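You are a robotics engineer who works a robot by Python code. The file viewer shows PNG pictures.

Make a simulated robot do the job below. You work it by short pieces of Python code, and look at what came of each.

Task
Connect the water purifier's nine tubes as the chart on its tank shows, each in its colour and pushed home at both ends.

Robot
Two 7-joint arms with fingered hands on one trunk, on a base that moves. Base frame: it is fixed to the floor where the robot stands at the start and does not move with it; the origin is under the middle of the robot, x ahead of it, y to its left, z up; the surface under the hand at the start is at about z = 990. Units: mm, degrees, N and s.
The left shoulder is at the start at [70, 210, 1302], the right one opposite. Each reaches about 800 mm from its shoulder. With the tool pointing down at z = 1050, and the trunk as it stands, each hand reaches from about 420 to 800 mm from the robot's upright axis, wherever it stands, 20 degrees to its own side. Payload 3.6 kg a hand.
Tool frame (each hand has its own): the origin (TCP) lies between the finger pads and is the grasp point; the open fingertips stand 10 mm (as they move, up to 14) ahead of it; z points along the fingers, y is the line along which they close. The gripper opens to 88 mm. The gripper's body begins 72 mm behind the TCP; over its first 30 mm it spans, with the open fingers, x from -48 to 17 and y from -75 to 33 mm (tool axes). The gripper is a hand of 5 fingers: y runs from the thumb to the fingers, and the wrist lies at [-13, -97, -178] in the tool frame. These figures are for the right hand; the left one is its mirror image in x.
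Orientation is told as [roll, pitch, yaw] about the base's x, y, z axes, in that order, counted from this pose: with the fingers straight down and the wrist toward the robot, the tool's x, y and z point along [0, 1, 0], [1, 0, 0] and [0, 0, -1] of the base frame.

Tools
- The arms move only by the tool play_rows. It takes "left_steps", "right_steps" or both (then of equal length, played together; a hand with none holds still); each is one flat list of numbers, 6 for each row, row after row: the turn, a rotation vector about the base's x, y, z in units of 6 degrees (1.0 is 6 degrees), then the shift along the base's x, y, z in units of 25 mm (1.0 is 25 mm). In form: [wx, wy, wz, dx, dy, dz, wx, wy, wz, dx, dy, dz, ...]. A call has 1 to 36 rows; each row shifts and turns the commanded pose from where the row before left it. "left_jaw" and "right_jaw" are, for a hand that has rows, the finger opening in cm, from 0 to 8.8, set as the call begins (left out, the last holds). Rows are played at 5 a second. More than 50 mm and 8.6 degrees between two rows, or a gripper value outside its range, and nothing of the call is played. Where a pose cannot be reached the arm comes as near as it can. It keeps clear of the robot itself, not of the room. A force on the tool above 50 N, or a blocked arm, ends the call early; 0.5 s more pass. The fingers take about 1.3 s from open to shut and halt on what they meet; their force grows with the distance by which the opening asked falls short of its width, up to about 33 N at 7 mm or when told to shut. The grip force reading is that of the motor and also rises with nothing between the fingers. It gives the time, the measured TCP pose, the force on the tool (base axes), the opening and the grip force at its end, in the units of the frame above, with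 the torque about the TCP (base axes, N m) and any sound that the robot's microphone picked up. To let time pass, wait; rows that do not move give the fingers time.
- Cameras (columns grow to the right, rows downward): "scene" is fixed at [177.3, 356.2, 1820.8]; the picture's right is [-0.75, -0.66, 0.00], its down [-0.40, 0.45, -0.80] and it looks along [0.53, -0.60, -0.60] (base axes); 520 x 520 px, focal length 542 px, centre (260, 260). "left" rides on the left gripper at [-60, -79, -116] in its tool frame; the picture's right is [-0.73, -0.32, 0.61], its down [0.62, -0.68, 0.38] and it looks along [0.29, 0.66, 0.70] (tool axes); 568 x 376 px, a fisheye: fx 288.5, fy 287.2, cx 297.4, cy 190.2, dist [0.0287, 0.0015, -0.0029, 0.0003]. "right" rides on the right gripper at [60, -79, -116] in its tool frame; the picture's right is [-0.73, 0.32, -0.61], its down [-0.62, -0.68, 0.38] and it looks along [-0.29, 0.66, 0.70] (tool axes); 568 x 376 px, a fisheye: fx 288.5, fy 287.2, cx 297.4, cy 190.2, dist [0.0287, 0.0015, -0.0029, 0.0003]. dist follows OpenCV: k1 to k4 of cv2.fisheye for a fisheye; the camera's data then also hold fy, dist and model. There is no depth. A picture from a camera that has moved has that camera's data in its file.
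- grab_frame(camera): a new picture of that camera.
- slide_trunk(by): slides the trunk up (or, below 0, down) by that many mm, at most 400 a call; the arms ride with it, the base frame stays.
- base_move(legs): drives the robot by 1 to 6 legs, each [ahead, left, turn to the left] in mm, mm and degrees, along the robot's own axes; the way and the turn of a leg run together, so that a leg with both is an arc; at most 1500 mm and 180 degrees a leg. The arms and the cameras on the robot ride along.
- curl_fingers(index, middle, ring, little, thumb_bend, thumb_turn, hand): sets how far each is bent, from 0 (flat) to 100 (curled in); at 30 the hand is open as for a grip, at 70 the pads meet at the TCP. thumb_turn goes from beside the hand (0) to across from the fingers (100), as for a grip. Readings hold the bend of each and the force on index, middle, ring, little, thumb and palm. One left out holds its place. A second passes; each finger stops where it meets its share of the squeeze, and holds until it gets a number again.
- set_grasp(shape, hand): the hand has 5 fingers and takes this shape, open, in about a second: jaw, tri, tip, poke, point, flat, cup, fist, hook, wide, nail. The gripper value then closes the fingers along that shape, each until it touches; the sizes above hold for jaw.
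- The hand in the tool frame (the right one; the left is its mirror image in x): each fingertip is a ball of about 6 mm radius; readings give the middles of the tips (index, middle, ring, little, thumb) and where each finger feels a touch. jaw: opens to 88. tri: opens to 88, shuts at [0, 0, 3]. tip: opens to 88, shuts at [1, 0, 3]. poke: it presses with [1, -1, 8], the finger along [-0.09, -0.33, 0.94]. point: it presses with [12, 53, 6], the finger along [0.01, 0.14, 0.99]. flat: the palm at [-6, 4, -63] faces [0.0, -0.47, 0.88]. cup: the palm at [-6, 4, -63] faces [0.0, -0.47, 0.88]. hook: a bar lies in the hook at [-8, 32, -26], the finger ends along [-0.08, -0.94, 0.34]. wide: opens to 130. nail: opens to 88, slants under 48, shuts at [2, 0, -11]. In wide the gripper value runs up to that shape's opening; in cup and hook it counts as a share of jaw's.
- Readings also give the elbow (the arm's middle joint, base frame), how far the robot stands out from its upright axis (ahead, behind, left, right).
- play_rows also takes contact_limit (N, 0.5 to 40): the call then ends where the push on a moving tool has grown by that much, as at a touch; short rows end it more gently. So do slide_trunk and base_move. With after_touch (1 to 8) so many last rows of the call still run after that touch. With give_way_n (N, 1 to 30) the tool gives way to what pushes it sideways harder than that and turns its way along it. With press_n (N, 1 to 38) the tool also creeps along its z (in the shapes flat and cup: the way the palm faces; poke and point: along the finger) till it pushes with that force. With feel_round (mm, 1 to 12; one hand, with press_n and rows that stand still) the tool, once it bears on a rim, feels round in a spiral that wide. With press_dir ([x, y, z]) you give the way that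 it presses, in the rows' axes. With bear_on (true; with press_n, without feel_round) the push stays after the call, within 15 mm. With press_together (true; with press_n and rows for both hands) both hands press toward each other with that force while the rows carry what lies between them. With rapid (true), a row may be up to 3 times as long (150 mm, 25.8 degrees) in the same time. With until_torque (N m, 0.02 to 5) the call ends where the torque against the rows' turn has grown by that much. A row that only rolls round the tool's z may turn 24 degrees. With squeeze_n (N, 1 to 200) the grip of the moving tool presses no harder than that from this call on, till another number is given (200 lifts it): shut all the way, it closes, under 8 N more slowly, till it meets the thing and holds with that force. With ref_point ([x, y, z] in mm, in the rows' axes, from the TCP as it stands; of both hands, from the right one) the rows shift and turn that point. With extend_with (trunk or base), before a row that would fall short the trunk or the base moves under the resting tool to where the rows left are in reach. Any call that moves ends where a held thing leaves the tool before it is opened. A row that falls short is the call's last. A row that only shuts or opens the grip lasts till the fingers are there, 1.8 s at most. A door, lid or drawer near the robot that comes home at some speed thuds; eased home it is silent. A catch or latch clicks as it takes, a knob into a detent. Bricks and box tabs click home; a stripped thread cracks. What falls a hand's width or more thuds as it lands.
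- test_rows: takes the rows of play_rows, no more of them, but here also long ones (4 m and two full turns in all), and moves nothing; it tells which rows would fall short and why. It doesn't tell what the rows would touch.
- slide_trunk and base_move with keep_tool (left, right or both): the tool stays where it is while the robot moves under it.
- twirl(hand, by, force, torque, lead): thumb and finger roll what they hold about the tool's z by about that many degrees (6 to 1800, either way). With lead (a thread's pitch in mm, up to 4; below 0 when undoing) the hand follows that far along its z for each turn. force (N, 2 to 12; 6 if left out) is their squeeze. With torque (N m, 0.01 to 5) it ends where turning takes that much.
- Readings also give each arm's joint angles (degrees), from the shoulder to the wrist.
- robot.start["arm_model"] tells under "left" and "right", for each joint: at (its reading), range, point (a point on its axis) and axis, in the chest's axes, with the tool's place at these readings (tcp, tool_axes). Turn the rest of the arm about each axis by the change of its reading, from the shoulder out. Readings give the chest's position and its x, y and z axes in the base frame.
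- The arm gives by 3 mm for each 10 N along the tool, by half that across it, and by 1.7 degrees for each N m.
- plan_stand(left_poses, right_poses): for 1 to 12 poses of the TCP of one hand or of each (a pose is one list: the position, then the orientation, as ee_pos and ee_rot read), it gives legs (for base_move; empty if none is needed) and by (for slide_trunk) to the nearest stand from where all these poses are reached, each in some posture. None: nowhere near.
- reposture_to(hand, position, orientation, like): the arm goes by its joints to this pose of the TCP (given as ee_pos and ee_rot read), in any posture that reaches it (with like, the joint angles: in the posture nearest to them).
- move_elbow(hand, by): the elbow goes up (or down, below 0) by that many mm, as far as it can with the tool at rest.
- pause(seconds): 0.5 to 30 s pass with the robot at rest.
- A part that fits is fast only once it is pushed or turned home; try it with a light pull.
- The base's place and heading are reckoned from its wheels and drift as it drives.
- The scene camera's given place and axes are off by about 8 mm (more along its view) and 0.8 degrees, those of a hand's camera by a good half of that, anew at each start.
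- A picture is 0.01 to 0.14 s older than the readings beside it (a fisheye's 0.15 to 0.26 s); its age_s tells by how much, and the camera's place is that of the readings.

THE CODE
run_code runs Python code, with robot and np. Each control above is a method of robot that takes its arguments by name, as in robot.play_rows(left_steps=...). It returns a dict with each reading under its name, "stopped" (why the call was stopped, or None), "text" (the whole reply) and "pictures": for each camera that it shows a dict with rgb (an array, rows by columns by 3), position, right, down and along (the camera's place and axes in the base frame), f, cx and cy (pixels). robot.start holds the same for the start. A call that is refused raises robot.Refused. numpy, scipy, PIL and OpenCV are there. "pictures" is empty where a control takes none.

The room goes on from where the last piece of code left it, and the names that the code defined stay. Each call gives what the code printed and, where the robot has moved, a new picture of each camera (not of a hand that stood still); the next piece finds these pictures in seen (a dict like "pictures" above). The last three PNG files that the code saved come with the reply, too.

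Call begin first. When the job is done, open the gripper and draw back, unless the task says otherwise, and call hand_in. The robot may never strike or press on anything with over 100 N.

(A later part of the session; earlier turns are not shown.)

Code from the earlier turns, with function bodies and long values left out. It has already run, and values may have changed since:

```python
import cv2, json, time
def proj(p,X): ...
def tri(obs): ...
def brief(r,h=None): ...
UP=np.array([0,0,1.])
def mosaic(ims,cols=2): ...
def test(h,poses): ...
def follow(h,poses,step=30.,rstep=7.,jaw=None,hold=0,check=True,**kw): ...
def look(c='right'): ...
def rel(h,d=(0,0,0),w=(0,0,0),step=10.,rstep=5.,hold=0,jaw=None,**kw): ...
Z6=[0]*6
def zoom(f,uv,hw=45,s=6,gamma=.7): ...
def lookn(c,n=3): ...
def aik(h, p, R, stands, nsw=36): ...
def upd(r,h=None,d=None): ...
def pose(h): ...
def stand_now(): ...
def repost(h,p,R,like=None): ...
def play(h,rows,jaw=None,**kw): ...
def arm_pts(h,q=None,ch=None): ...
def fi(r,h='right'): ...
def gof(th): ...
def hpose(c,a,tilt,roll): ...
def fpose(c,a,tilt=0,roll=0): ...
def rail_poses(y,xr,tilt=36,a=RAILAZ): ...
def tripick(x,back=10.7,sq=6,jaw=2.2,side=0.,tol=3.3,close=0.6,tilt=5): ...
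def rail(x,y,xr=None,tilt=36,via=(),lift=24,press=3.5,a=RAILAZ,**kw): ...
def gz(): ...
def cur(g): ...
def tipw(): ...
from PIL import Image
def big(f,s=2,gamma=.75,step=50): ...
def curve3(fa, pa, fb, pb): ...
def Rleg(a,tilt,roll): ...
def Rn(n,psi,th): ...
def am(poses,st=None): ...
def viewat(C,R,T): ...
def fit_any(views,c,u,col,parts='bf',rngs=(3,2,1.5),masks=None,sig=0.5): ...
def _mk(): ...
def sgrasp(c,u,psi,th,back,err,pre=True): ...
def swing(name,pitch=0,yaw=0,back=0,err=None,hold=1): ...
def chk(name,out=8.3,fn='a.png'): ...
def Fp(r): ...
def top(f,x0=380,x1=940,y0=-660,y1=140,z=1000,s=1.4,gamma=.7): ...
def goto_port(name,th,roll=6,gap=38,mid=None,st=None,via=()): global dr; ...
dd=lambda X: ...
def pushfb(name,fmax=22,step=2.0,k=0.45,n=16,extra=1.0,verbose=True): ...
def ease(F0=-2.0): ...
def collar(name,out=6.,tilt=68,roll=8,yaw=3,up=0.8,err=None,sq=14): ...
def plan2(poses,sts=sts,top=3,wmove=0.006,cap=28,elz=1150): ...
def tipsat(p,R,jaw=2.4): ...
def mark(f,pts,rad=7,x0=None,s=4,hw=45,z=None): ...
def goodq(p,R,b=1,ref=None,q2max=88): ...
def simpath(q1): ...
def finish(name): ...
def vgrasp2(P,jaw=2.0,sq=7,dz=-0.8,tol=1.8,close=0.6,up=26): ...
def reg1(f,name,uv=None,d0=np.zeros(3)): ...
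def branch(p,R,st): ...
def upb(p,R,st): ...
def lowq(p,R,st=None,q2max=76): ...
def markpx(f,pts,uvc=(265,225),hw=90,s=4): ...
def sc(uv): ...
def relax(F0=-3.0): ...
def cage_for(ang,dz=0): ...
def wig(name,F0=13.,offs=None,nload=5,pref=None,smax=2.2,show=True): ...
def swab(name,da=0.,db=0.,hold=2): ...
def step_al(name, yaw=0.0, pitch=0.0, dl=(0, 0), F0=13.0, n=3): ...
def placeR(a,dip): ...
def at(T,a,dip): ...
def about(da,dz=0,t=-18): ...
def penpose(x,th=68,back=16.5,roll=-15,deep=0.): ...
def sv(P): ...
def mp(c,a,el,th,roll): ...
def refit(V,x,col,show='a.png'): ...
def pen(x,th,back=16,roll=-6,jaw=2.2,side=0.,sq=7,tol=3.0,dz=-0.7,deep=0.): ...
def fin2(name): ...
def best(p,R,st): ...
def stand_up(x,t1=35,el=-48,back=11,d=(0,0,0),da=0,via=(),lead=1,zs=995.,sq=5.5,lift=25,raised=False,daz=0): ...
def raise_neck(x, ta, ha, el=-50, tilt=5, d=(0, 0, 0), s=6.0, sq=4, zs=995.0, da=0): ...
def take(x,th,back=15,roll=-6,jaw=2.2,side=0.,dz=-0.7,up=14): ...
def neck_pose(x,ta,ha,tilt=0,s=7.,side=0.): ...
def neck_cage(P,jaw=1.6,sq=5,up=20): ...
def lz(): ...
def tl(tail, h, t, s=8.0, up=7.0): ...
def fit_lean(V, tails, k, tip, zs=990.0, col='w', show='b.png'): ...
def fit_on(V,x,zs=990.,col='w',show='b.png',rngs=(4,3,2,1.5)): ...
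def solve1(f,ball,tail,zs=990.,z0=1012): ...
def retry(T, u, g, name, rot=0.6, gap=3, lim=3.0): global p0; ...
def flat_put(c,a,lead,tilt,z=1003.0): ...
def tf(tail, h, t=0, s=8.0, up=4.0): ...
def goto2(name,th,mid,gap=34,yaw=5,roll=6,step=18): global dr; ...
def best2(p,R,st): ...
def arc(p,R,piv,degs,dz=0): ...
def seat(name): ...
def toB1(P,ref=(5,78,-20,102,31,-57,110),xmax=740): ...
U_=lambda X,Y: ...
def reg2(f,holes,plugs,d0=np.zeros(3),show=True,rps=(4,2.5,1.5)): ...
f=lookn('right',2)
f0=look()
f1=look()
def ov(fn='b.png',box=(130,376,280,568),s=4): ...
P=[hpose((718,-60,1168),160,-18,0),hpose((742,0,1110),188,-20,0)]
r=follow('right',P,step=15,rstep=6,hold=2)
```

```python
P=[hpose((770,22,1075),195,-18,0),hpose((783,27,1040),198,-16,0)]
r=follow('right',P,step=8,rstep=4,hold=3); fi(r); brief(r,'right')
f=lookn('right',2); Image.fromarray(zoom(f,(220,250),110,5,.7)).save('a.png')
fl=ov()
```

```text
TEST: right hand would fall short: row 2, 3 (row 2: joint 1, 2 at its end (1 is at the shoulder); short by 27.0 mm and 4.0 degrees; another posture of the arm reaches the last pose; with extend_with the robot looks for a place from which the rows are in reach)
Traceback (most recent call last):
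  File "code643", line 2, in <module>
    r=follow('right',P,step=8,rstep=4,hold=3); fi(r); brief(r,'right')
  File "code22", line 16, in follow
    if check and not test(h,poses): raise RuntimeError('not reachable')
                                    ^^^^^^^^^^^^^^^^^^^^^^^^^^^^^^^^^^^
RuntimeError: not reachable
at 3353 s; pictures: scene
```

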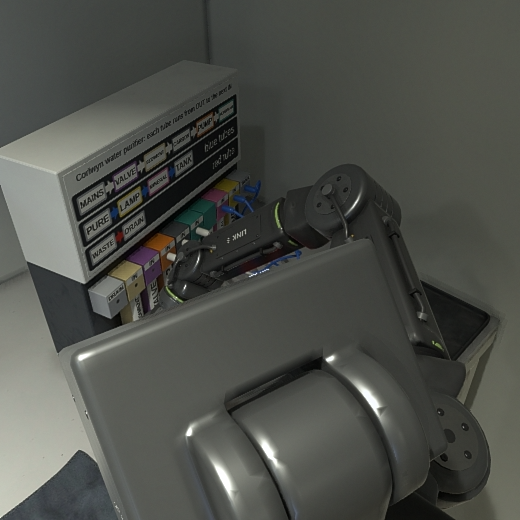

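```python
r=upd(robot.move_elbow(hand='right',by=-120)); brief(r,'right'); fi(r)
print(test('right',P))
```

```text
right pos [729.2, -22.4, 1113.1] rot [-19.9, -0.5, 96.1] F [-0.7, 0.0, -0.5] open 3.8 grip 6.2 q [-66.0, 133.8, 30.0, 84.3, -7.1, 39.5, 53.9] elbow [454.8, -176.5, 1456.8]
stopped None base [181.4, 256.2, -1.8] out [584.0, 267.0, 560.0, 496.0] chest [186.1, 254.7, 1387.1]
t 3353.3 open 3.8 ff [6.6, 0.0, 6.6] tips [[-0.2, 8.5, 3.8], [-7.0, -2.0, -49.1], [0.5, -12.2, 2.7]] F [-0.7, 0.0, -0.5] touch [[-0.2, 6.1, 5.6], [0.2, -8.0, 4.0]] 
TEST: right hand would fall short: row 2, 3 (row 2: joint 1, 2 at its end (1 is at the shoulder); short by 27.0 mm and 4.0 degrees; another posture of the arm reaches the last pose; with extend_with the robot looks for a place from which the rows are in reach)
False
at 3353 s; pictures: scene
```

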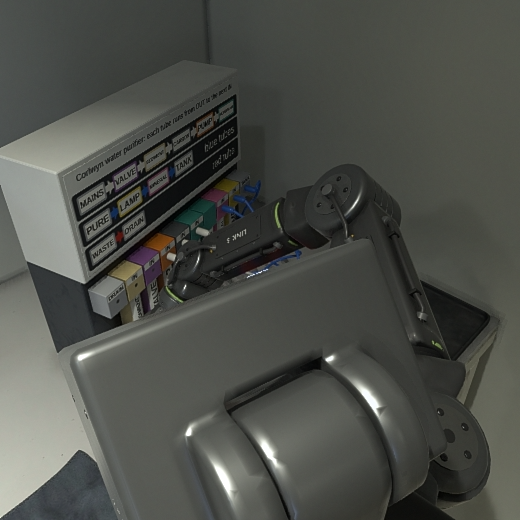

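```python
print(r['text'][:600])
print([ (j['range']) for j in robot.start['arm_model']['right']['joints']] if 'joints' in robot.start['arm_model']['right'] else robot.start['arm_model']['right'].keys())
for nm,PP in (('now',pose('right')),('goal',P[-1])):
    q,M,el=aik('right',*PP,[stand_now()],72); print(nm,q.shape)
    for b in range(q.shape[2]):
        for j in range(q.shape[1]):
            if M[0,j,b]>0: print(b,j,q[0,j,b].round(),M[0,j,b].round(),el[0,j].round())
```

```text
time: 3353.3
left_ee_pos: [584.8, 354.7, 1439.8]
left_ee_rot: [-17.2, -33.4, -65.8]
left_wrist_force: [0.1, -0.4, -0.5]
left_moment: [0.01, 0.01, -0.01]
left_opening: 18.8
left_grasp_force: 0.0
left_shape: tip
left_bend: [60.0, 93.0, 95.0, 96.0, 62.0, 100.0]
left_finger forces: [0.1, 0.0, 0.0, 0.0, 0.0, 0.1]
left_fingertips: [[0.5, 15.9, 2.8], [6.2, -3.1, -39.1], [20.8, -6.2, -46.7], [31.0, -7.3, -52.3], [-0.3, -16.8, 3.3]]
left_joint angles: [81.9, 68.0, -52.0, 120.3, 133.3, -50.9, -12.5]
left_elbow: [406.0, 732.9, 1386.2]
right_ee_pos: [729.2, -22.4, 1113.1]
right_ee_rot: [-19.9, -0.5, 96.1]
dict_keys(['at', 'range', 'point', 'axis', 'slides', 'tcp', 'tool_axes'])
now (1, 72, 2, 7)
0 0 [ 71.  58. -81.  82. -62.  58.  85.] 23.0 [ 432. -194. 1332.]
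0 1 [ 65.  57. -72.  82. -66.  61.  87.] 20.0 [ 429. -192. 1317.]
0 2 [ 60.  56. -64.  82. -70.  64.  88.] 17.0 [ 427. -189. 1302.]
0 3 [ 55.  55. -56.  82. -75.  67.  89.] 14.0 [ 425. -185. 1288.]
0 4 [ 51.  53. -49.  82. -79.  70.  90.] 11.0 [ 424. -179. 1274.]
0 5 [ 47.  50. -42.  82. -83.  74.  91.] 7.0 [ 423. -173. 1260.]
0 6 [ 44.  48. -36.  82. -86.  77.  91.] 4.0 [ 423. -165. 1247.]
0 7 [ 41.  45. -30.  82. -90.  80.  91.] 1.0 [ 423. -156. 1235.]
0 46 [109.  -6. 141.  82.  88.  79.   7.] 2.0 [ 551.   64. 1465.]
0 47 [111.  -3. 145.  82.  85.  76.   7.] 2.0 [ 549.   52. 1474.]
0 59 [-62. 147.  11.  82.  24.  43.  33.] 0.0 [ 496. -112. 1486.]
0 60 [-63. 144.  16.  82.  17.  42.  38.] 3.0 [ 490. -125. 1479.]
0 61 [-64. 141.  20.  82.  10.  41.  42.] 2.0 [ 484. -136. 1471.]
0 62 [-65. 138.  25.  82.   2.  41.  48.] 1.0 [ 478. -147. 1462.]
0 64 [ 110.   48. -144.   82.  -13.   42.   58.] 3.0 [ 467. -165. 1441.]
0 65 [ 107.   50. -138.   82.  -20.   42.   62.] 9.0 [ 462. -173. 1429.]
0 66 [ 103.   53. -131.   82.  -27.   44.   67.] 16.0 [ 457. -179. 1416.]
0 67 [  99.   55. -124.   82.  -34.   46.   71.] 23.0 [ 452. -185. 1403.]
0 68 [  94.   56. -116.   82.  -40.   48.   75.] 31.0 [ 447. -189. 1390.]
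0 69 [  89.   57. -108.   82.  -46.   50.   78.] 31.0 [ 443. -192. 1375.]
0 70 [ 83.  58. -99.  82. -52.  52.  81.] 29.0 [ 439. -194. 1361.]
0 71 [ 77.  58. -90.  82. -57.  55.  83.] 26.0 [ 435. -195. 1346.]
1 0 [ 71.  58. -81.  82. 118. -58. -95.] 23.0 [ 432. -194. 1332.]
1 1 [ 65.  57. -72.  82. 114. -61. -93.] 20.0 [ 429. -192. 1317.]
1 2 [ 60.  56. -64.  82. 110. -64. -92.] 17.0 [ 427. -189. 1302.]
1 3 [ 55.  55. -56.  82. 105. -67. -91.] 14.0 [ 425. -185. 1288.]
1 4 [ 51.  53. -49.  82. 101. -70. -90.] 11.0 [ 424. -179. 1274.]
1 5 [ 47.  50. -42.  82.  97. -74. -89.] 7.0 [ 423. -173. 1260.]
1 6 [ 44.  48. -36.  82.  94. -77. -89.] 4.0 [ 423. -165. 1247.]
1 7 [ 41.  45. -30.  82.  90. -80. -89.] 1.0 [ 423. -156. 1235.]
1 59 [ -62.  147.   11.   82. -156.  -43. -147.] 0.0 [ 496. -112. 1486.]
1 60 [ -63.  144.   16.   82. -163.  -42. -142.] 1.0 [ 490. -125. 1479.]
1 65 [ 107.   50. -138.   82.  160.  -42. -118.] 4.0 [ 462. -173. 1429.]
1 66 [ 103.   53. -131.   82.  153.  -44. -113.] 11.0 [ 457. -179. 1416.]
1 67 [  99.   55. -124.   82.  146.  -46. -109.] 18.0 [ 452. -185. 1403.]
1 68 [  94.   56. -116.   82.  140.  -48. -105.] 24.0 [ 447. -189. 1390.]
1 69 [  89.   57. -108.   82.  134.  -50. -102.] 30.0 [ 443. -192. 1375.]
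1 70 [ 83.  58. -99.  82. 128. -52. -99.] 29.0 [ 439. -194. 1361.]
1 71 [ 77.  58. -90.  82. 123. -55. -97.] 26.0 [ 435. -195. 1346.]
goal (1, 72, 2, 7)
0 0 [ 64.  37. -71.  51. -67.  73.  69.] 8.0 [ 493. -110. 1281.]
0 1 [ 61.  36. -65.  51. -72.  75.  69.] 6.0 [ 491. -108. 1272.]
0 2 [ 59.  35. -59.  51. -77.  77.  70.] 4.0 [ 489. -104. 1264.]
0 3 [ 57.  34. -53.  51. -81.  79.  70.] 2.0 [ 488. -100. 1257.]
0 44 [ 92.  -1. 144.  51.  82.  79.  19.] 2.0 [ 561.   41. 1376.]
0 59 [  93.   28. -147.   51.    3.   58.   43.] 0.0 [ 532.  -80. 1378.]
0 60 [  92.   30. -141.   51.   -3.   58.   46.] 6.0 [ 529.  -86. 1373.]
0 61 [  90.   31. -136.   51.   -9.   58.   48.] 11.0 [ 526.  -92. 1367.]
0 62 [  88.   33. -131.   51.  -15.   58.   51.] 16.0 [ 523.  -97. 1361.]
0 63 [  86.   34. -125.   51.  -20.   59.   53.] 22.0 [ 519. -102. 1354.]
0 64 [  84.   35. -119.   51.  -26.   60.   56.] 21.0 [ 516. -105. 1346.]
0 65 [  82.   36. -113.   51.  -32.   61.   58.] 20.0 [ 513. -109. 1339.]
0 66 [  79.   37. -107.   51.  -37.   62.   60.] 19.0 [ 509. -111. 1331.]
0 67 [  77.   37. -101.   51.  -42.   64.   62.] 17.0 [ 506. -113. 1323.]
0 68 [ 74.  38. -95.  51. -48.  65.  64.] 16.0 [ 503. -114. 1314.]
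0 69 [ 71.  38. -89.  51. -53.  67.  65.] 14.0 [ 501. -114. 1306.]
0 70 [ 69.  38. -83.  51. -58.  69.  66.] 12.0 [ 498. -114. 1297.]
0 71 [ 66.  37. -77.  51. -63.  71.  68.] 10.0 [ 496. -112. 1289.]
1 0 [  64.   37.  -71.   51.  113.  -73. -111.] 8.0 [ 493. -110. 1281.]
1 1 [  61.   36.  -65.   51.  108.  -75. -111.] 6.0 [ 491. -108. 1272.]
1 2 [  59.   35.  -59.   51.  103.  -77. -110.] 4.0 [ 489. -104. 1264.]
1 3 [  57.   34.  -53.   51.   99.  -79. -110.] 2.0 [ 488. -100. 1257.]
1 44 [  92.   -1.  144.   51.  -98.  -79. -161.] 2.0 [ 561.   41. 1376.]
1 63 [  86.   34. -125.   51.  160.  -59. -127.] 4.0 [ 519. -102. 1354.]
1 64 [  84.   35. -119.   51.  154.  -60. -124.] 10.0 [ 516. -105. 1346.]
1 65 [  82.   36. -113.   51.  148.  -61. -122.] 16.0 [ 513. -109. 1339.]
1 66 [  79.   37. -107.   51.  143.  -62. -120.] 19.0 [ 509. -111. 1331.]
1 67 [  77.   37. -101.   51.  138.  -64. -118.] 17.0 [ 506. -113. 1323.]
1 68 [  74.   38.  -95.   51.  132.  -65. -116.] 16.0 [ 503. -114. 1314.]
1 69 [  71.   38.  -89.   51.  127.  -67. -115.] 14.0 [ 501. -114. 1306.]
1 70 [  69.   38.  -83.   51.  122.  -69. -114.] 12.0 [ 498. -114. 1297.]
1 71 [  66.   37.  -77.   51.  117.  -71. -112.] 10.0 [ 496. -112. 1289.]
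at 3353 s; pictures: none, as the robot has not moved
```

```python
for nm,PP in (('160',hpose((718,-60,1168),160,-18,0)),('120',hpose((695,-140,1170),120,-12,0)),('70',hpose((655,-225,1115),70,-4,0))):
    q,M,el=aik('right',*PP,[stand_now()],72); print(nm)
    for j in list(range(56,72))+list(range(0,6)):
        if j%2==0: print(j,q[0,j,0].round(),M[0,j,0].round(),el[0,j].round())
```

```text
160
56 [-44. 156. -14.  98.  60.  38.  27.] -9.0 [ 466.  -78. 1569.]
58 [-42. 149.  -8.  98.  47.  32.  35.] -2.0 [ 450. -110. 1562.]
60 [-42. 142.  -1.  98.  30.  27.  47.] 5.0 [ 435. -140. 1549.]
62 [-42. 134.   6.  98.   8.  24.  64.] 13.0 [ 420. -166. 1530.]
64 [-44. 127.  14.  98. -15.  25.  83.] 20.0 [ 406. -190. 1506.]
66 [-48. 120.  24.  98. -36.  28.  99.] 18.0 [ 394. -209. 1478.]
68 [-57. 114.  39.  98. -52.  33. 110.] 9.0 [ 383. -223. 1446.]
70 [ 108.   71. -120.   98.  -64.   40.  117.] 27.0 [ 375. -231. 1412.]
0 [ 84.  73. -91.  98. -73.  47. 121.] 34.0 [ 370. -234. 1376.]
2 [ 60.  71. -61.  98. -81.  55. 123.] 26.0 [ 367. -232. 1340.]
4 [ 44.  67. -40.  98. -88.  62. 124.] 19.0 [ 367. -224. 1305.]
120
56 [-37. 152. -20. 105.  81.  21.  36.] -5.0 [ 437. -100. 1584.]
58 [-34. 145. -16. 105.  68.  13.  44.] 2.0 [ 416. -131. 1576.]
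60 [-32. 137. -11. 105.  31.   7.  75.] 10.0 [ 396. -160. 1561.]
62 [-31. 130.  -5. 105. -43.   8. 143.] 17.0 [ 378. -186. 1541.]
64 [-30. 122.   0. 105. -71.  15. 166.] 6.0 [ 361. -209. 1515.]
66 [-31. 114.   8. 105. -83.  23. 172.] -0.0 [ 346. -227. 1485.]
68 [-36. 107.  19. 105. -90.  31. 173.] -1.0 [ 334. -240. 1451.]
70 [-53. 100.  41. 105. -95.  39. 173.] -1.0 [ 325. -248. 1414.]
0 [  76.   83.  -82.  105. -100.   47.  171.] 1.0 [ 319. -250. 1377.]
2 [  34.   79.  -34.  105. -104.   55.  169.] 3.0 [ 317. -247. 1338.]
4 [  22.   72.  -16.  105. -109.   63.  166.] 6.0 [ 319. -238. 1301.]
70
56 [-41. 144. -22. 107. 176.  14. -21.] -12.0 [ 432. -139. 1552.]
58 [ -38.  136.  -18.  107. -158.   15.  -53.] 6.0 [ 407. -167. 1542.]
60 [ -34.  129.  -14.  107. -141.   20.  -77.] 18.0 [ 383. -192. 1526.]
62 [ -32.  121.  -10.  107. -132.   25.  -93.] 26.0 [ 359. -214. 1504.]
64 [ -29.  113.   -5.  107. -128.   32. -104.] 34.0 [ 338. -232. 1478.]
66 [ -28.  105.   -0.  107. -127.   38. -113.] 37.0 [ 318. -245. 1447.]
68 [ -31.   98.    9.  107. -127.   45. -120.] 35.0 [ 302. -253. 1412.]
70 [  59.   88.  -76.  107. -128.   51. -127.] 30.0 [ 289. -255. 1376.]
0 [  -3.   82.   -7.  107. -130.   57. -133.] 24.0 [ 281. -252. 1338.]
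2 [  -5.   74.    1.  107. -133.   64. -139.] 17.0 [ 276. -244. 1301.]
4 [  -3.   66.    6.  107. -136.   69. -146.] 12.0 [ 276. -231. 1264.]
at 3353 s; pictures: none, as the robot has not moved
```

```python
P=[hpose((718,-60,1168),160,-18,0),hpose((695,-140,1170),120,-12,0),hpose((660,-215,1120),72,-4,0)]
r=follow('right',P,step=20,rstep=6,hold=2); fi(r); brief(r,'right')
r=upd(robot.move_elbow(hand='right',by=-190)); brief(r,'right'); fi(r)
```

```text
t 3358.1 open 4.2 ff [6.9, 0.0, 6.8] tips [[1.2, 9.4, 3.3], [-7.0, -2.0, -49.1], [0.5, -12.2, 2.7]] F [-0.31, -0.25, 0.2] touch [[0.8, 5.7, 3.9], [0.0, -8.1, 3.8]] 
right pos [640.7, -234.1, 1123.8] rot [-3.9, 0.4, -19.9] F [-0.3, -0.1, -0.5] open 4.2 grip 6.4 q [-34.6, 135.6, -17.0, 108.7, 28.4, -15.8, 117.8] elbow [385.5, -182.1, 1544.7]
stopped None base [181.4, 256.2, -1.8] out [511.0, 267.0, 560.0, 525.0] chest [185.9, 253.7, 1385.5]
right pos [640.8, -233.0, 1123.5] rot [-3.9, 0.4, -19.9] F [0.2, -0.1, 0.8] open 4.6 grip 6.2 q [-32.0, 93.7, 15.6, 109.1, 54.7, -50.3, 54.0] elbow [277.0, -260.3, 1387.3]
stopped None base [181.4, 256.2, -1.8] out [510.0, 267.0, 558.0, 579.0] chest [185.0, 254.4, 1378.9]
t 3359.9 open 4.6 ff [6.8, 0.1, 6.6] tips [[1.9, 9.7, 5.2], [-7.0, -2.0, -49.1], [0.4, -11.3, 2.2]] F [0.2, -0.1, 0.8] touch [[1.7, 7.1, 4.7], [1.3, -7.0, 3.8]]
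at 3360 s; pictures: scene, right
```

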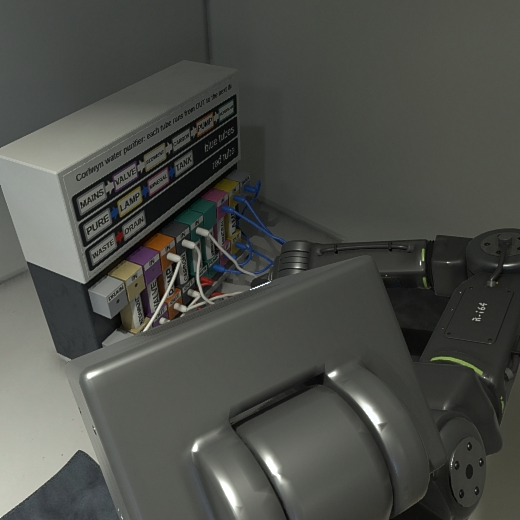

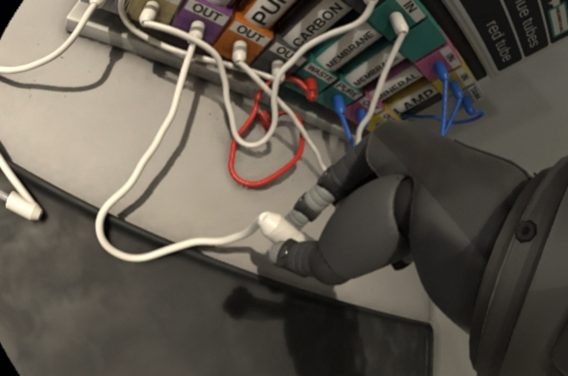

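```python
r=upd(robot.move_elbow(hand='right',by=-70)); brief(r,'right'); fi(r)
P=[hpose((695,-140,1170),120,-12,0),hpose((718,-60,1168),160,-18,0),hpose((742,0,1110),188,-20,0),hpose((770,22,1075),195,-18,0),hpose((783,27,1040),198,-16,0)]
print(test('right',P))
```

```text
right pos [640.3, -232.5, 1122.7] rot [-3.9, 0.5, -19.9] F [0.3, 0.4, 0.6] open 4.6 grip 5.5 q [-34.0, 92.4, 19.6, 109.4, 55.2, -52.2, 52.3] elbow [273.1, -267.0, 1377.7]
stopped None base [181.4, 256.2, -1.8] out [510.0, 267.0, 558.0, 578.0] chest [185.4, 253.3, 1371.5]
t 3361.6 open 4.6 ff [7.1, 0.1, 6.9] tips [[0.5, 9.9, 3.6], [-7.0, -2.0, -49.1], [0.4, -11.3, 2.2]] F [0.3, 0.4, 0.6] touch [[0.4, 7.3, 5.5], [1.5, -6.5, 3.7]] 
TEST: right hand would fall short: row 17, 18 (row 17: joint 1, 2 at its end (1 is at the shoulder); short by 19.0 mm and 3.0 degrees; another posture of the arm reaches the last pose; with extend_with the robot looks for a place from which the rows are in reach)
False
at 3362 s; pictures: scene
```

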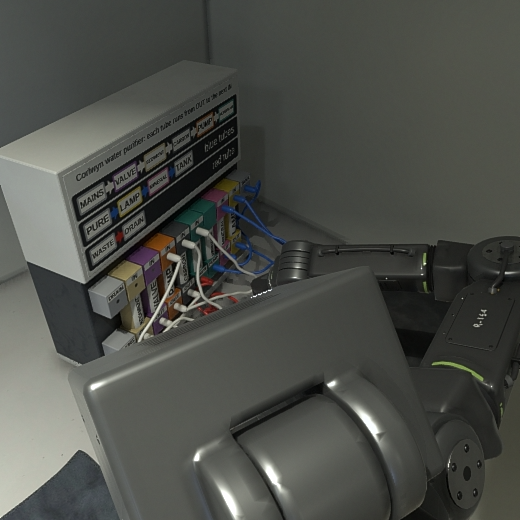

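```python
PP=pose('right'); q,M,el=aik('right',*PP,[stand_now()],72)
q0=np.array(r['right_joint angles'],float)
for j in (70,71,0,1,2):
    q1=q[0,j,1]; A=np.array([arm_pts('right',q0+t*(q1-q0))[-1] for t in np.linspace(0,1,11)])
    print(j,q1.round(),M[0,j,1].round(),el[0,j].round(),np.abs(A-A[0]).max(0).round(1))
```

```text
70 [-49.  93.  35. 108.  56. -52.  51.] 17.0 [ 294. -255. 1376.] [5.3 3.5 1.5]
71 [ 34.  88. -46. 108.  55. -55.  48.] 26.0 [ 290. -255. 1357.] [ 5.2 11.   1.9]
0 [  6.  84. -15. 108.  54. -58.  45.] 23.0 [ 286. -254. 1337.] [ 5.2 12.1  1.5]
1 [  1.  80.  -6. 108.  52. -62.  43.] 19.0 [ 284. -251. 1318.] [ 5.2 14.6  1.7]
2 [ -0.  76.  -2. 108.  51. -65.  40.] 16.0 [ 283. -247. 1299.] [ 5.6 17.5  2.3]
at 3362 s; pictures: none, as the robot has not moved
```

```python
r=repost('right',*PP,like=q[0,1,1]); brief(r,'right'); fi(r)
print(test('right',P))
```

```text
right pos [640.5, -232.8, 1122.4] rot [-3.9, 0.7, -19.9] F [-0.7, -0.2, 1.5] open 4.6 grip 5.5 q [-32.3, 91.7, 19.9, 109.5, 56.4, -53.9, 50.5] elbow [267.0, -264.7, 1367.8]
stopped None base [181.4, 256.2, -1.8] out [511.0, 267.0, 556.0, 578.0] chest [185.1, 254.2, 1364.1]
t 3363.1 open 4.6 ff [6.8, 0.1, 6.8] tips [[0.5, 9.9, 3.6], [-7.0, -2.0, -49.1], [0.4, -11.3, 2.2]] F [-0.7, -0.2, 1.5] touch [[0.9, 7.4, 4.7], [1.2, -6.3, 3.7]] 
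TEST: right hand would fall short: row 17, 18 (row 17: joint 1, 2 at its end (1 is at the shoulder); short by 16.0 mm and 2.0 degrees; another posture of the arm reaches the last pose; with extend_with the robot looks for a place from which the rows are in reach)
False
at 3363 s; pictures: scene
```

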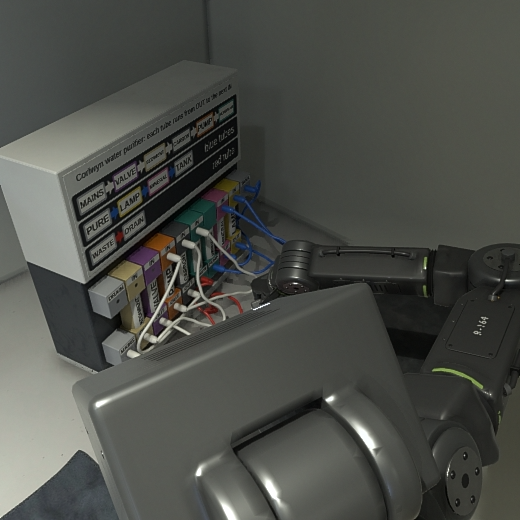

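```python
r=follow('right',[hpose((630,-280,1085),40,10,0)],step=15,rstep=6,hold=2); brief(r,'right'); fi(r)
```

```text
right pos [607.3, -298.7, 1089.3] rot [9.8, 0.0, -51.7] F [0.4, -0.5, -0.5] open 4.5 grip 5.8 q [-32.3, 74.3, 23.9, 105.6, 43.7, -60.1, 72.0] elbow [223.7, -252.6, 1298.5]
stopped None base [181.4, 256.2, -1.8] out [467.0, 267.0, 557.0, 595.0] chest [185.9, 253.8, 1371.8]
t 3365.7 open 4.5 ff [6.8, 0.0, 6.3] tips [[0.5, 9.9, 3.6], [-7.0, -2.0, -49.1], [0.4, -11.3, 2.2]] F [-0.01, -0.52, 0.23] touch [[1.1, 6.7, 4.9], [1.7, -6.2, 4.3]]
at 3366 s; pictures: scene, right
```

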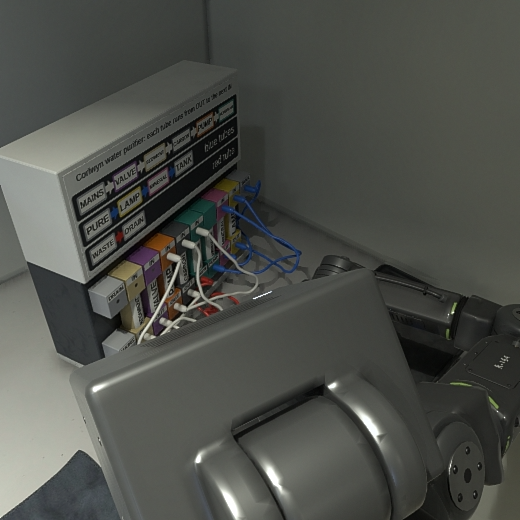

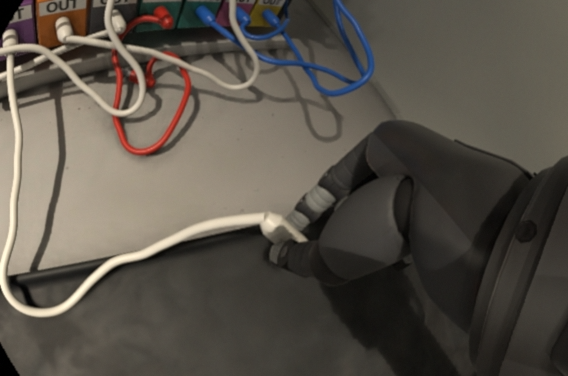

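```python
r=upd(robot.slide_trunk(by=25,keep_tool='right')); brief(r,'right'); fi(r)
P=[hpose((660,-215,1115),72,-4,0),hpose((695,-140,1160),120,-12,0),hpose((718,-60,1160),160,-18,0),hpose((742,0,1110),188,-20,0),hpose((770,22,1075),195,-18,0),hpose((783,27,1040),198,-16,0)]
print(test('right',P))
f=lookn('right',2); Image.fromarray(zoom(f,(280,235),50,8,.6)).save('a.png')
```

```text
right pos [607.5, -297.0, 1088.3] rot [9.7, 0.1, -51.7] F [-0.5, -0.6, 1.6] open 4.5 grip 6.0 q [-29.9, 74.9, 16.7, 103.6, 41.1, -56.0, 75.1] elbow [227.0, -253.8, 1321.5]
stopped None base [181.4, 256.2, -1.8] out [467.0, 267.0, 557.0, 595.0] chest [184.9, 254.5, 1396.7]
t 3366.7 open 4.5 ff [6.8, 0.0, 6.4] tips [[0.5, 9.9, 3.6], [-7.0, -2.0, -49.1], [0.4, -11.3, 2.2]] F [-0.5, -0.6, 1.6] touch [[0.8, 6.7, 4.9], [1.5, -7.0, 4.2]] 
True
at 3367 s; pictures: scene, left, a.png
```

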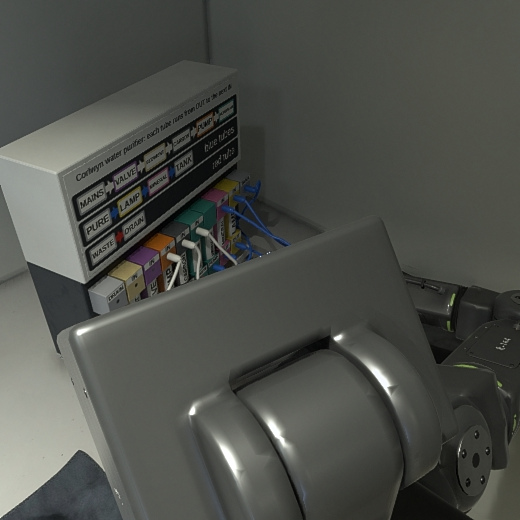

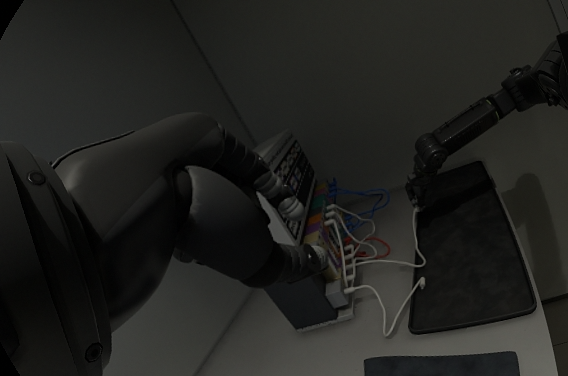

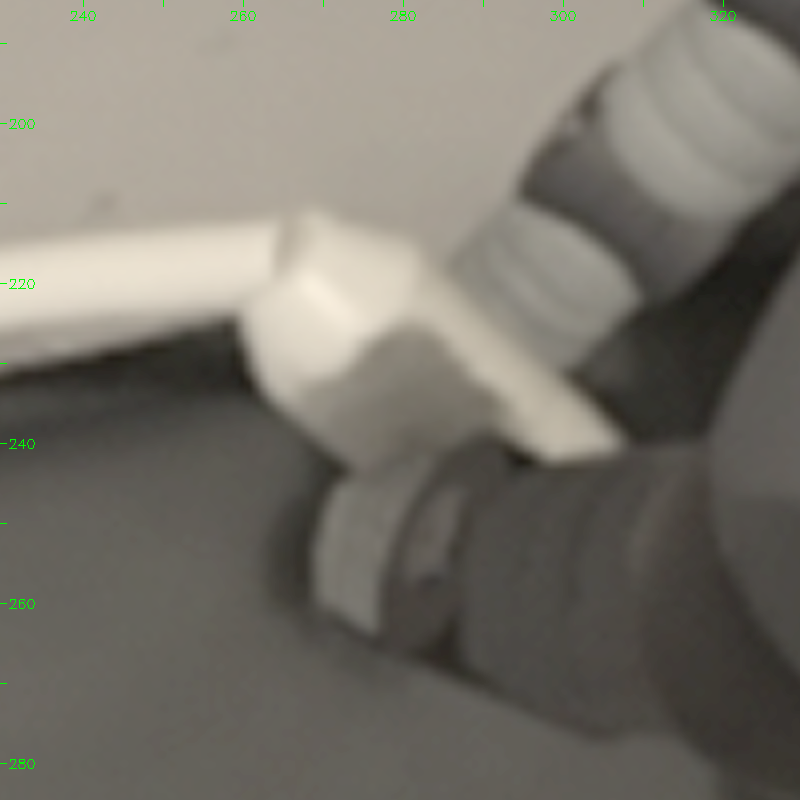

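```python
r=follow('right',P[:4],step=20,rstep=6,hold=1); fi(r); brief(r,'right')
r=follow('right',P[4:],step=8,rstep=4,hold=3); fi(r); brief(r,'right')
f=lookn('right',2); Image.fromarray(zoom(f,(220,250),110,5,.7)).save('a.png')
fl=ov()
```

```text
t 3374.1 open 5.1 ff [6.5, 0.1, 6.7] tips [[0.8, 8.0, 3.6], [-7.0, -2.0, -49.1], [0.5, -11.6, 2.9]] F [-0.2, 0.2, 0.2] touch [[1.1, 6.3, 3.9], [1.1, -8.4, 4.5]] 
right pos [730.2, -21.8, 1112.5] rot [-19.7, -0.6, 95.7] F [-0.2, 0.2, 0.2] open 5.1 grip 6.5 q [45.5, 50.8, -42.5, 82.9, 97.2, -72.0, -88.8] elbow [401.8, -188.1, 1267.4]
stopped None base [181.4, 256.2, -1.8] out [586.0, 267.0, 558.0, 510.0] chest [186.8, 255.4, 1398.2]
t 3377.2 open 4.2 ff [6.2, 0.0, 6.1] tips [[-0.3, 9.0, 3.9], [-7.0, -2.0, -49.1], [0.5, -11.6, 2.9]] F [0.01, -0.17, -0.24] touch [[0.4, 6.0, 3.9], [1.5, -7.9, 3.8]] 
right pos [771.8, 3.5, 1042.8] rot [-15.9, 0.1, 106.2] F [0.1, 0.5, -0.5] open 4.2 grip 6.7 q [59.0, 36.1, -62.3, 52.6, 105.5, -74.2, -110.0] elbow [470.5, -124.9, 1276.5]
stopped None base [181.4, 256.2, -1.8] out [632.0, 267.0, 559.0, 442.0] chest [187.1, 255.7, 1398.1]
at 3377 s; pictures: scene, right, a.png, b.png
```

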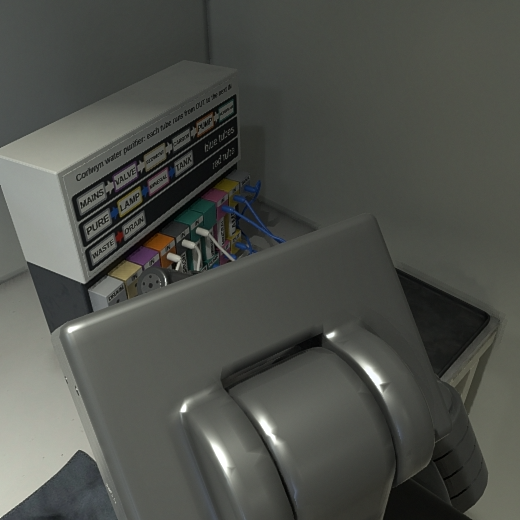

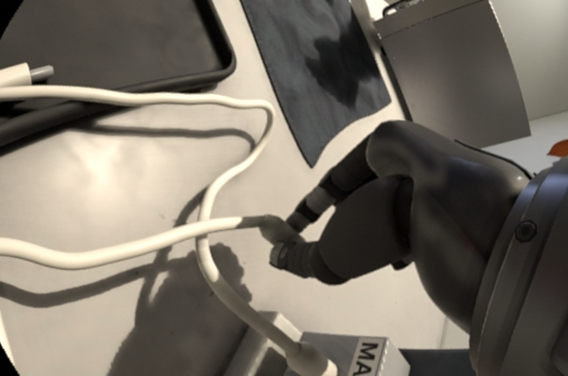

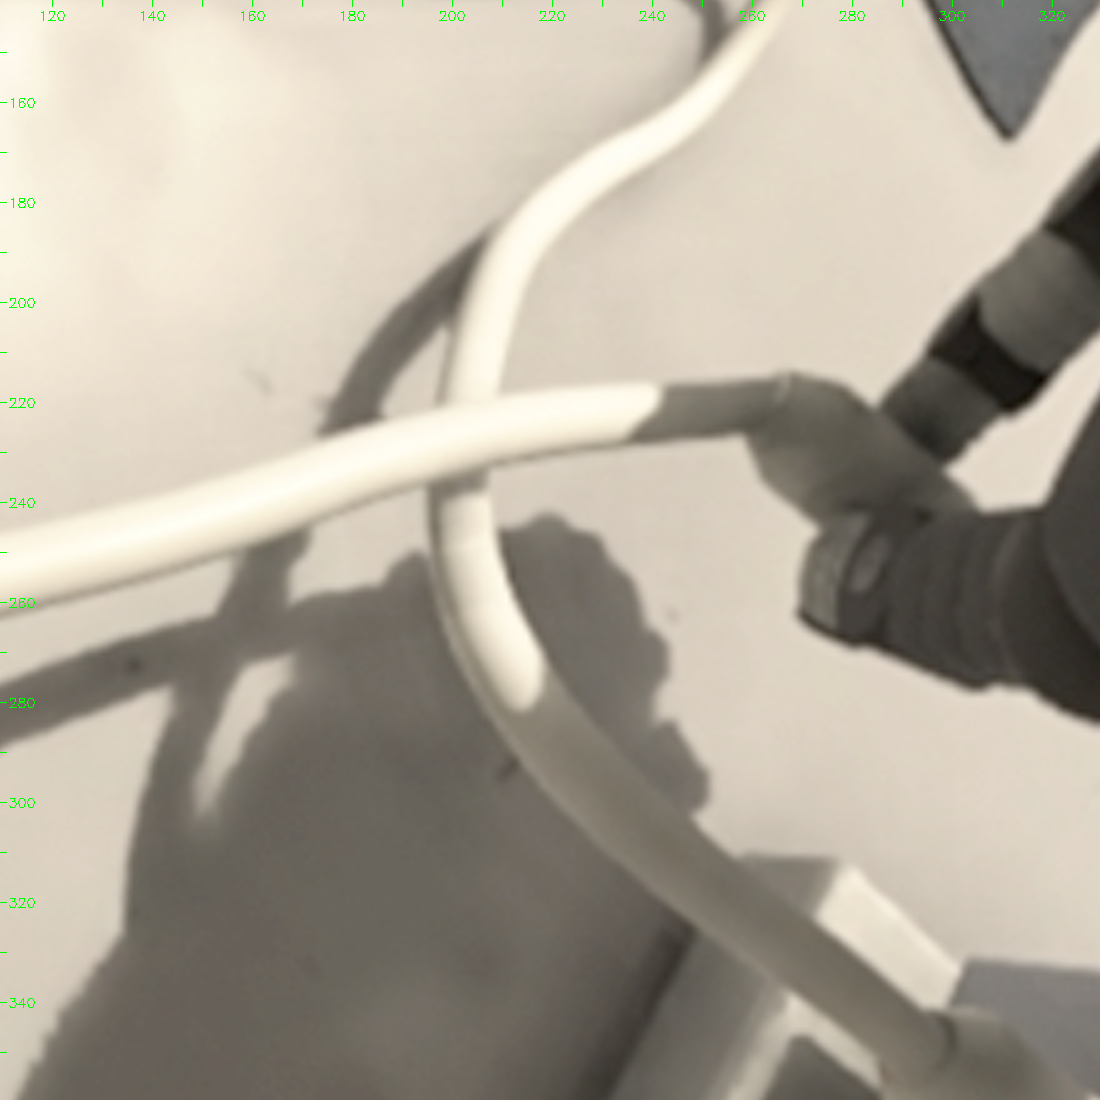

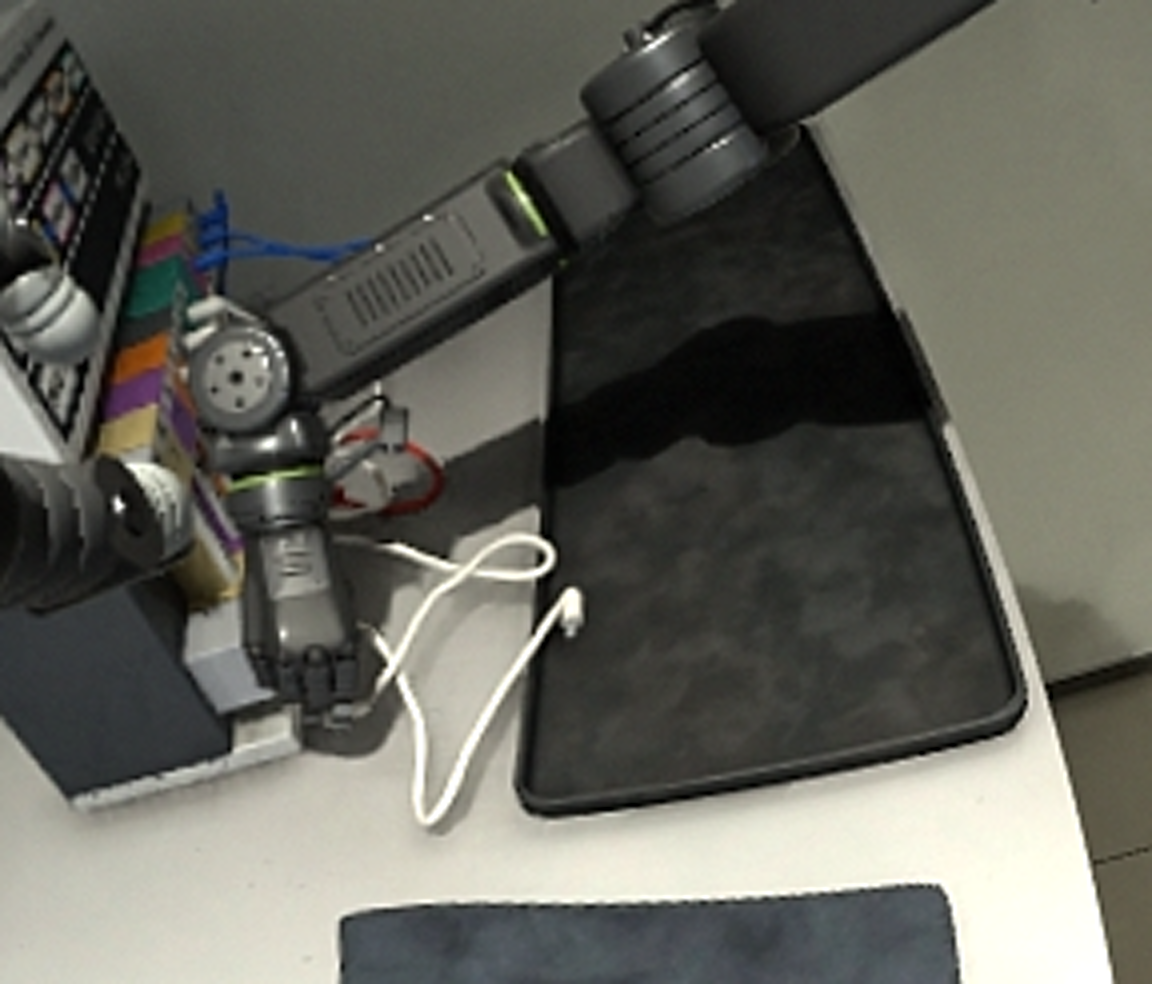

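```python
r=rel('right',(0,0,-4),step=2,hold=1)
r=play('right',[Z6]*5,jaw=2.4,squeeze_n=200); f0=look()
r=play('right',[Z6]*5); f1=look()
r=rel('right',(0,0,35),step=8,hold=2); f2=lookn('right',2)
Image.fromarray(mosaic([zoom(f,(240,260),80,3,.7) for f in (f0,f1,f2)],3)).save('a.png')
fl=ov()
```

```text
at 3383 s; pictures: scene, right, a.png, b.png
```

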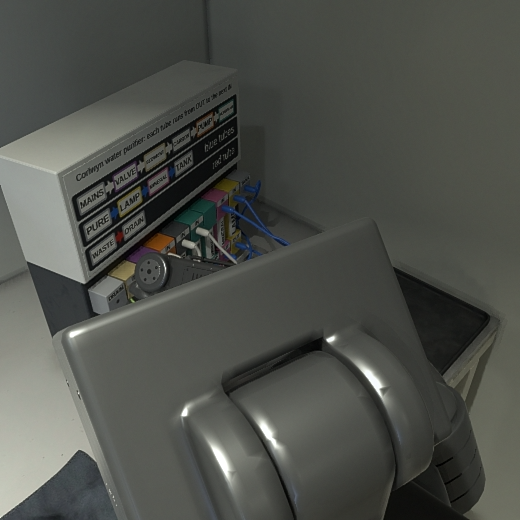

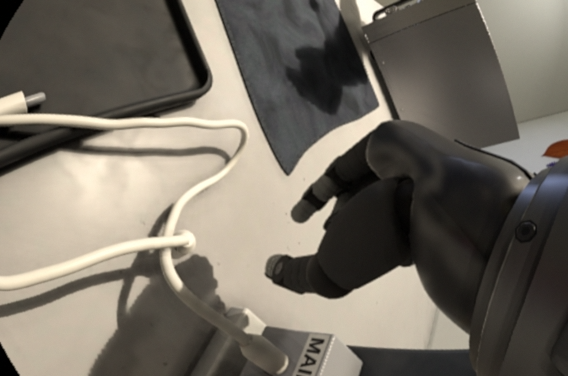

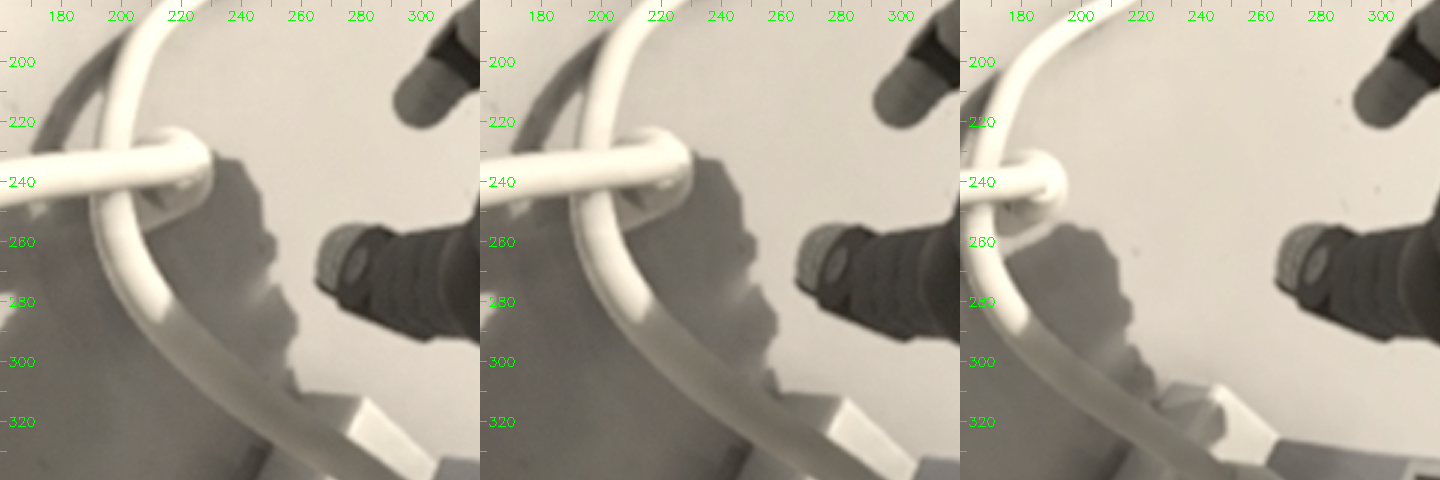

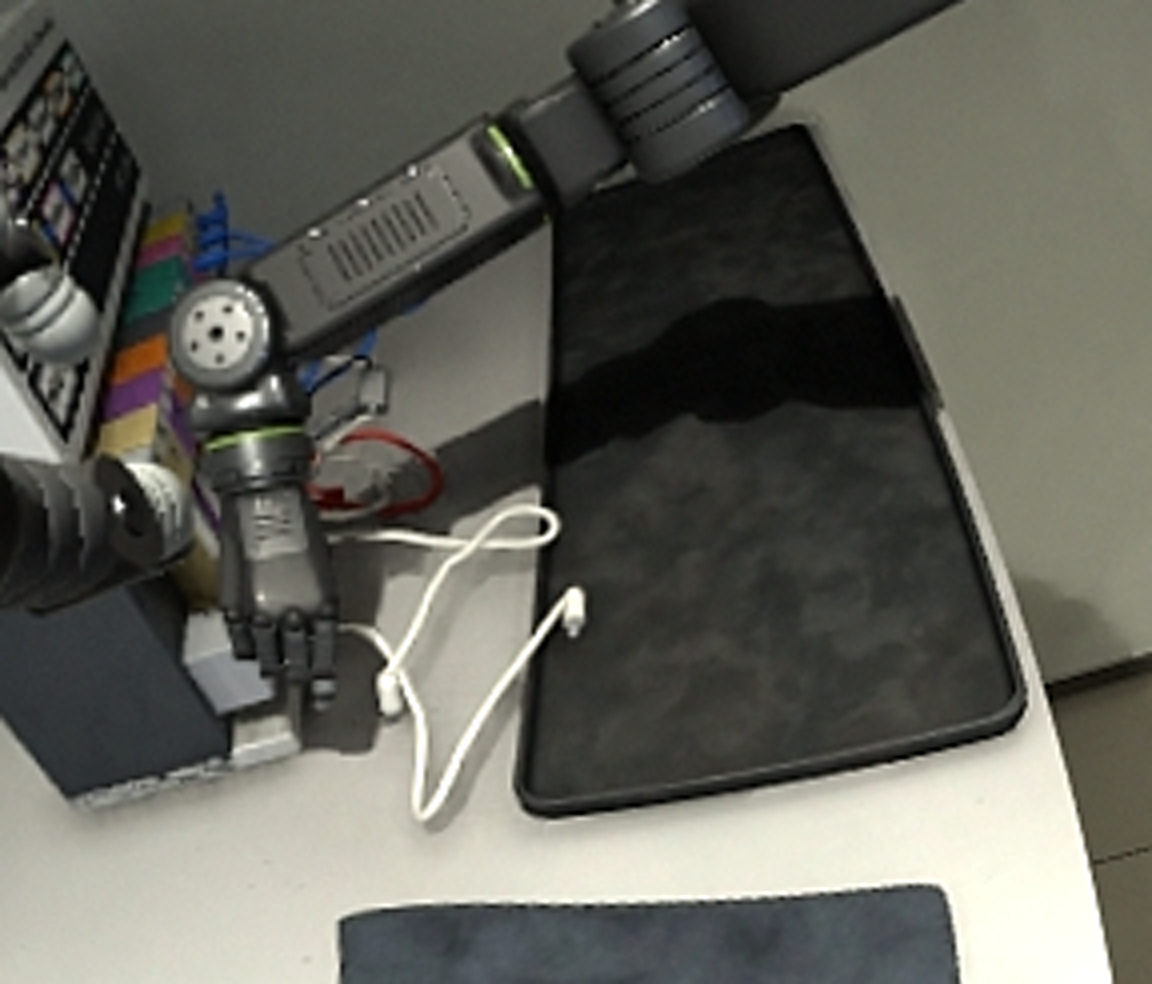

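```python
V0=f2
V=sv([((760,20,1090),150,-8),((748,25,1075),108,0)])
V=[V0]+V
c=np.array([758,18,1012.])
Image.fromarray(mosaic([zoom(v_,proj(v_,c)[0],40,6,.9) for v_ in V],3)).save('a.png'); print([proj(v_,c)[0].round() for v_ in V])
```

```text
[array([197., 219.]), array([216., 258.]), array([254., 259.])]
at 3387 s; pictures: scene, right, a.png
```

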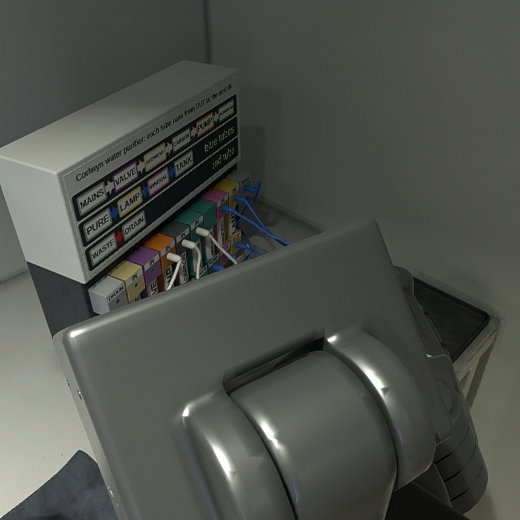

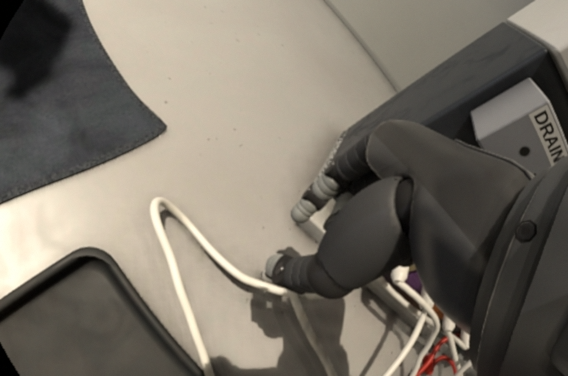

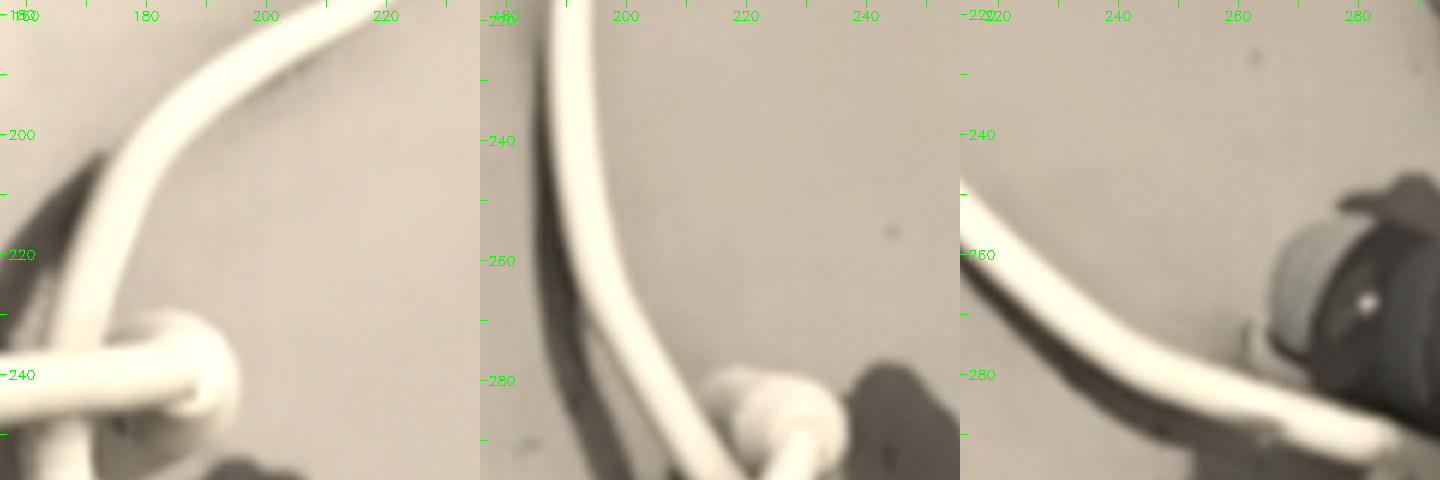

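```python
Bt,e=tri([(V[0],(188,241)),(V[1],(229,287.5))]); print(Bt,e)
V2=sv([((745,-25,1075),108,10),((722,-25,1062),100,25)])
c=Bt-UP*18
V=V[:2]+V2
Image.fromarray(mosaic([zoom(v_,proj(v_,c)[0],36,8,1.0) for v_ in V],2)).save('a.png'); print([proj(v_,c)[0].round() for v_ in V])
```

```text
[ 761.56   -3.74 1026.  ] [array([-1.7, -0.5]), array([ 1.2, -0.7])]
[array([172., 242.]), array([217., 288.]), array([245., 235.]), array([277., 219.])]
at 3389 s; pictures: scene, right, a.png
```

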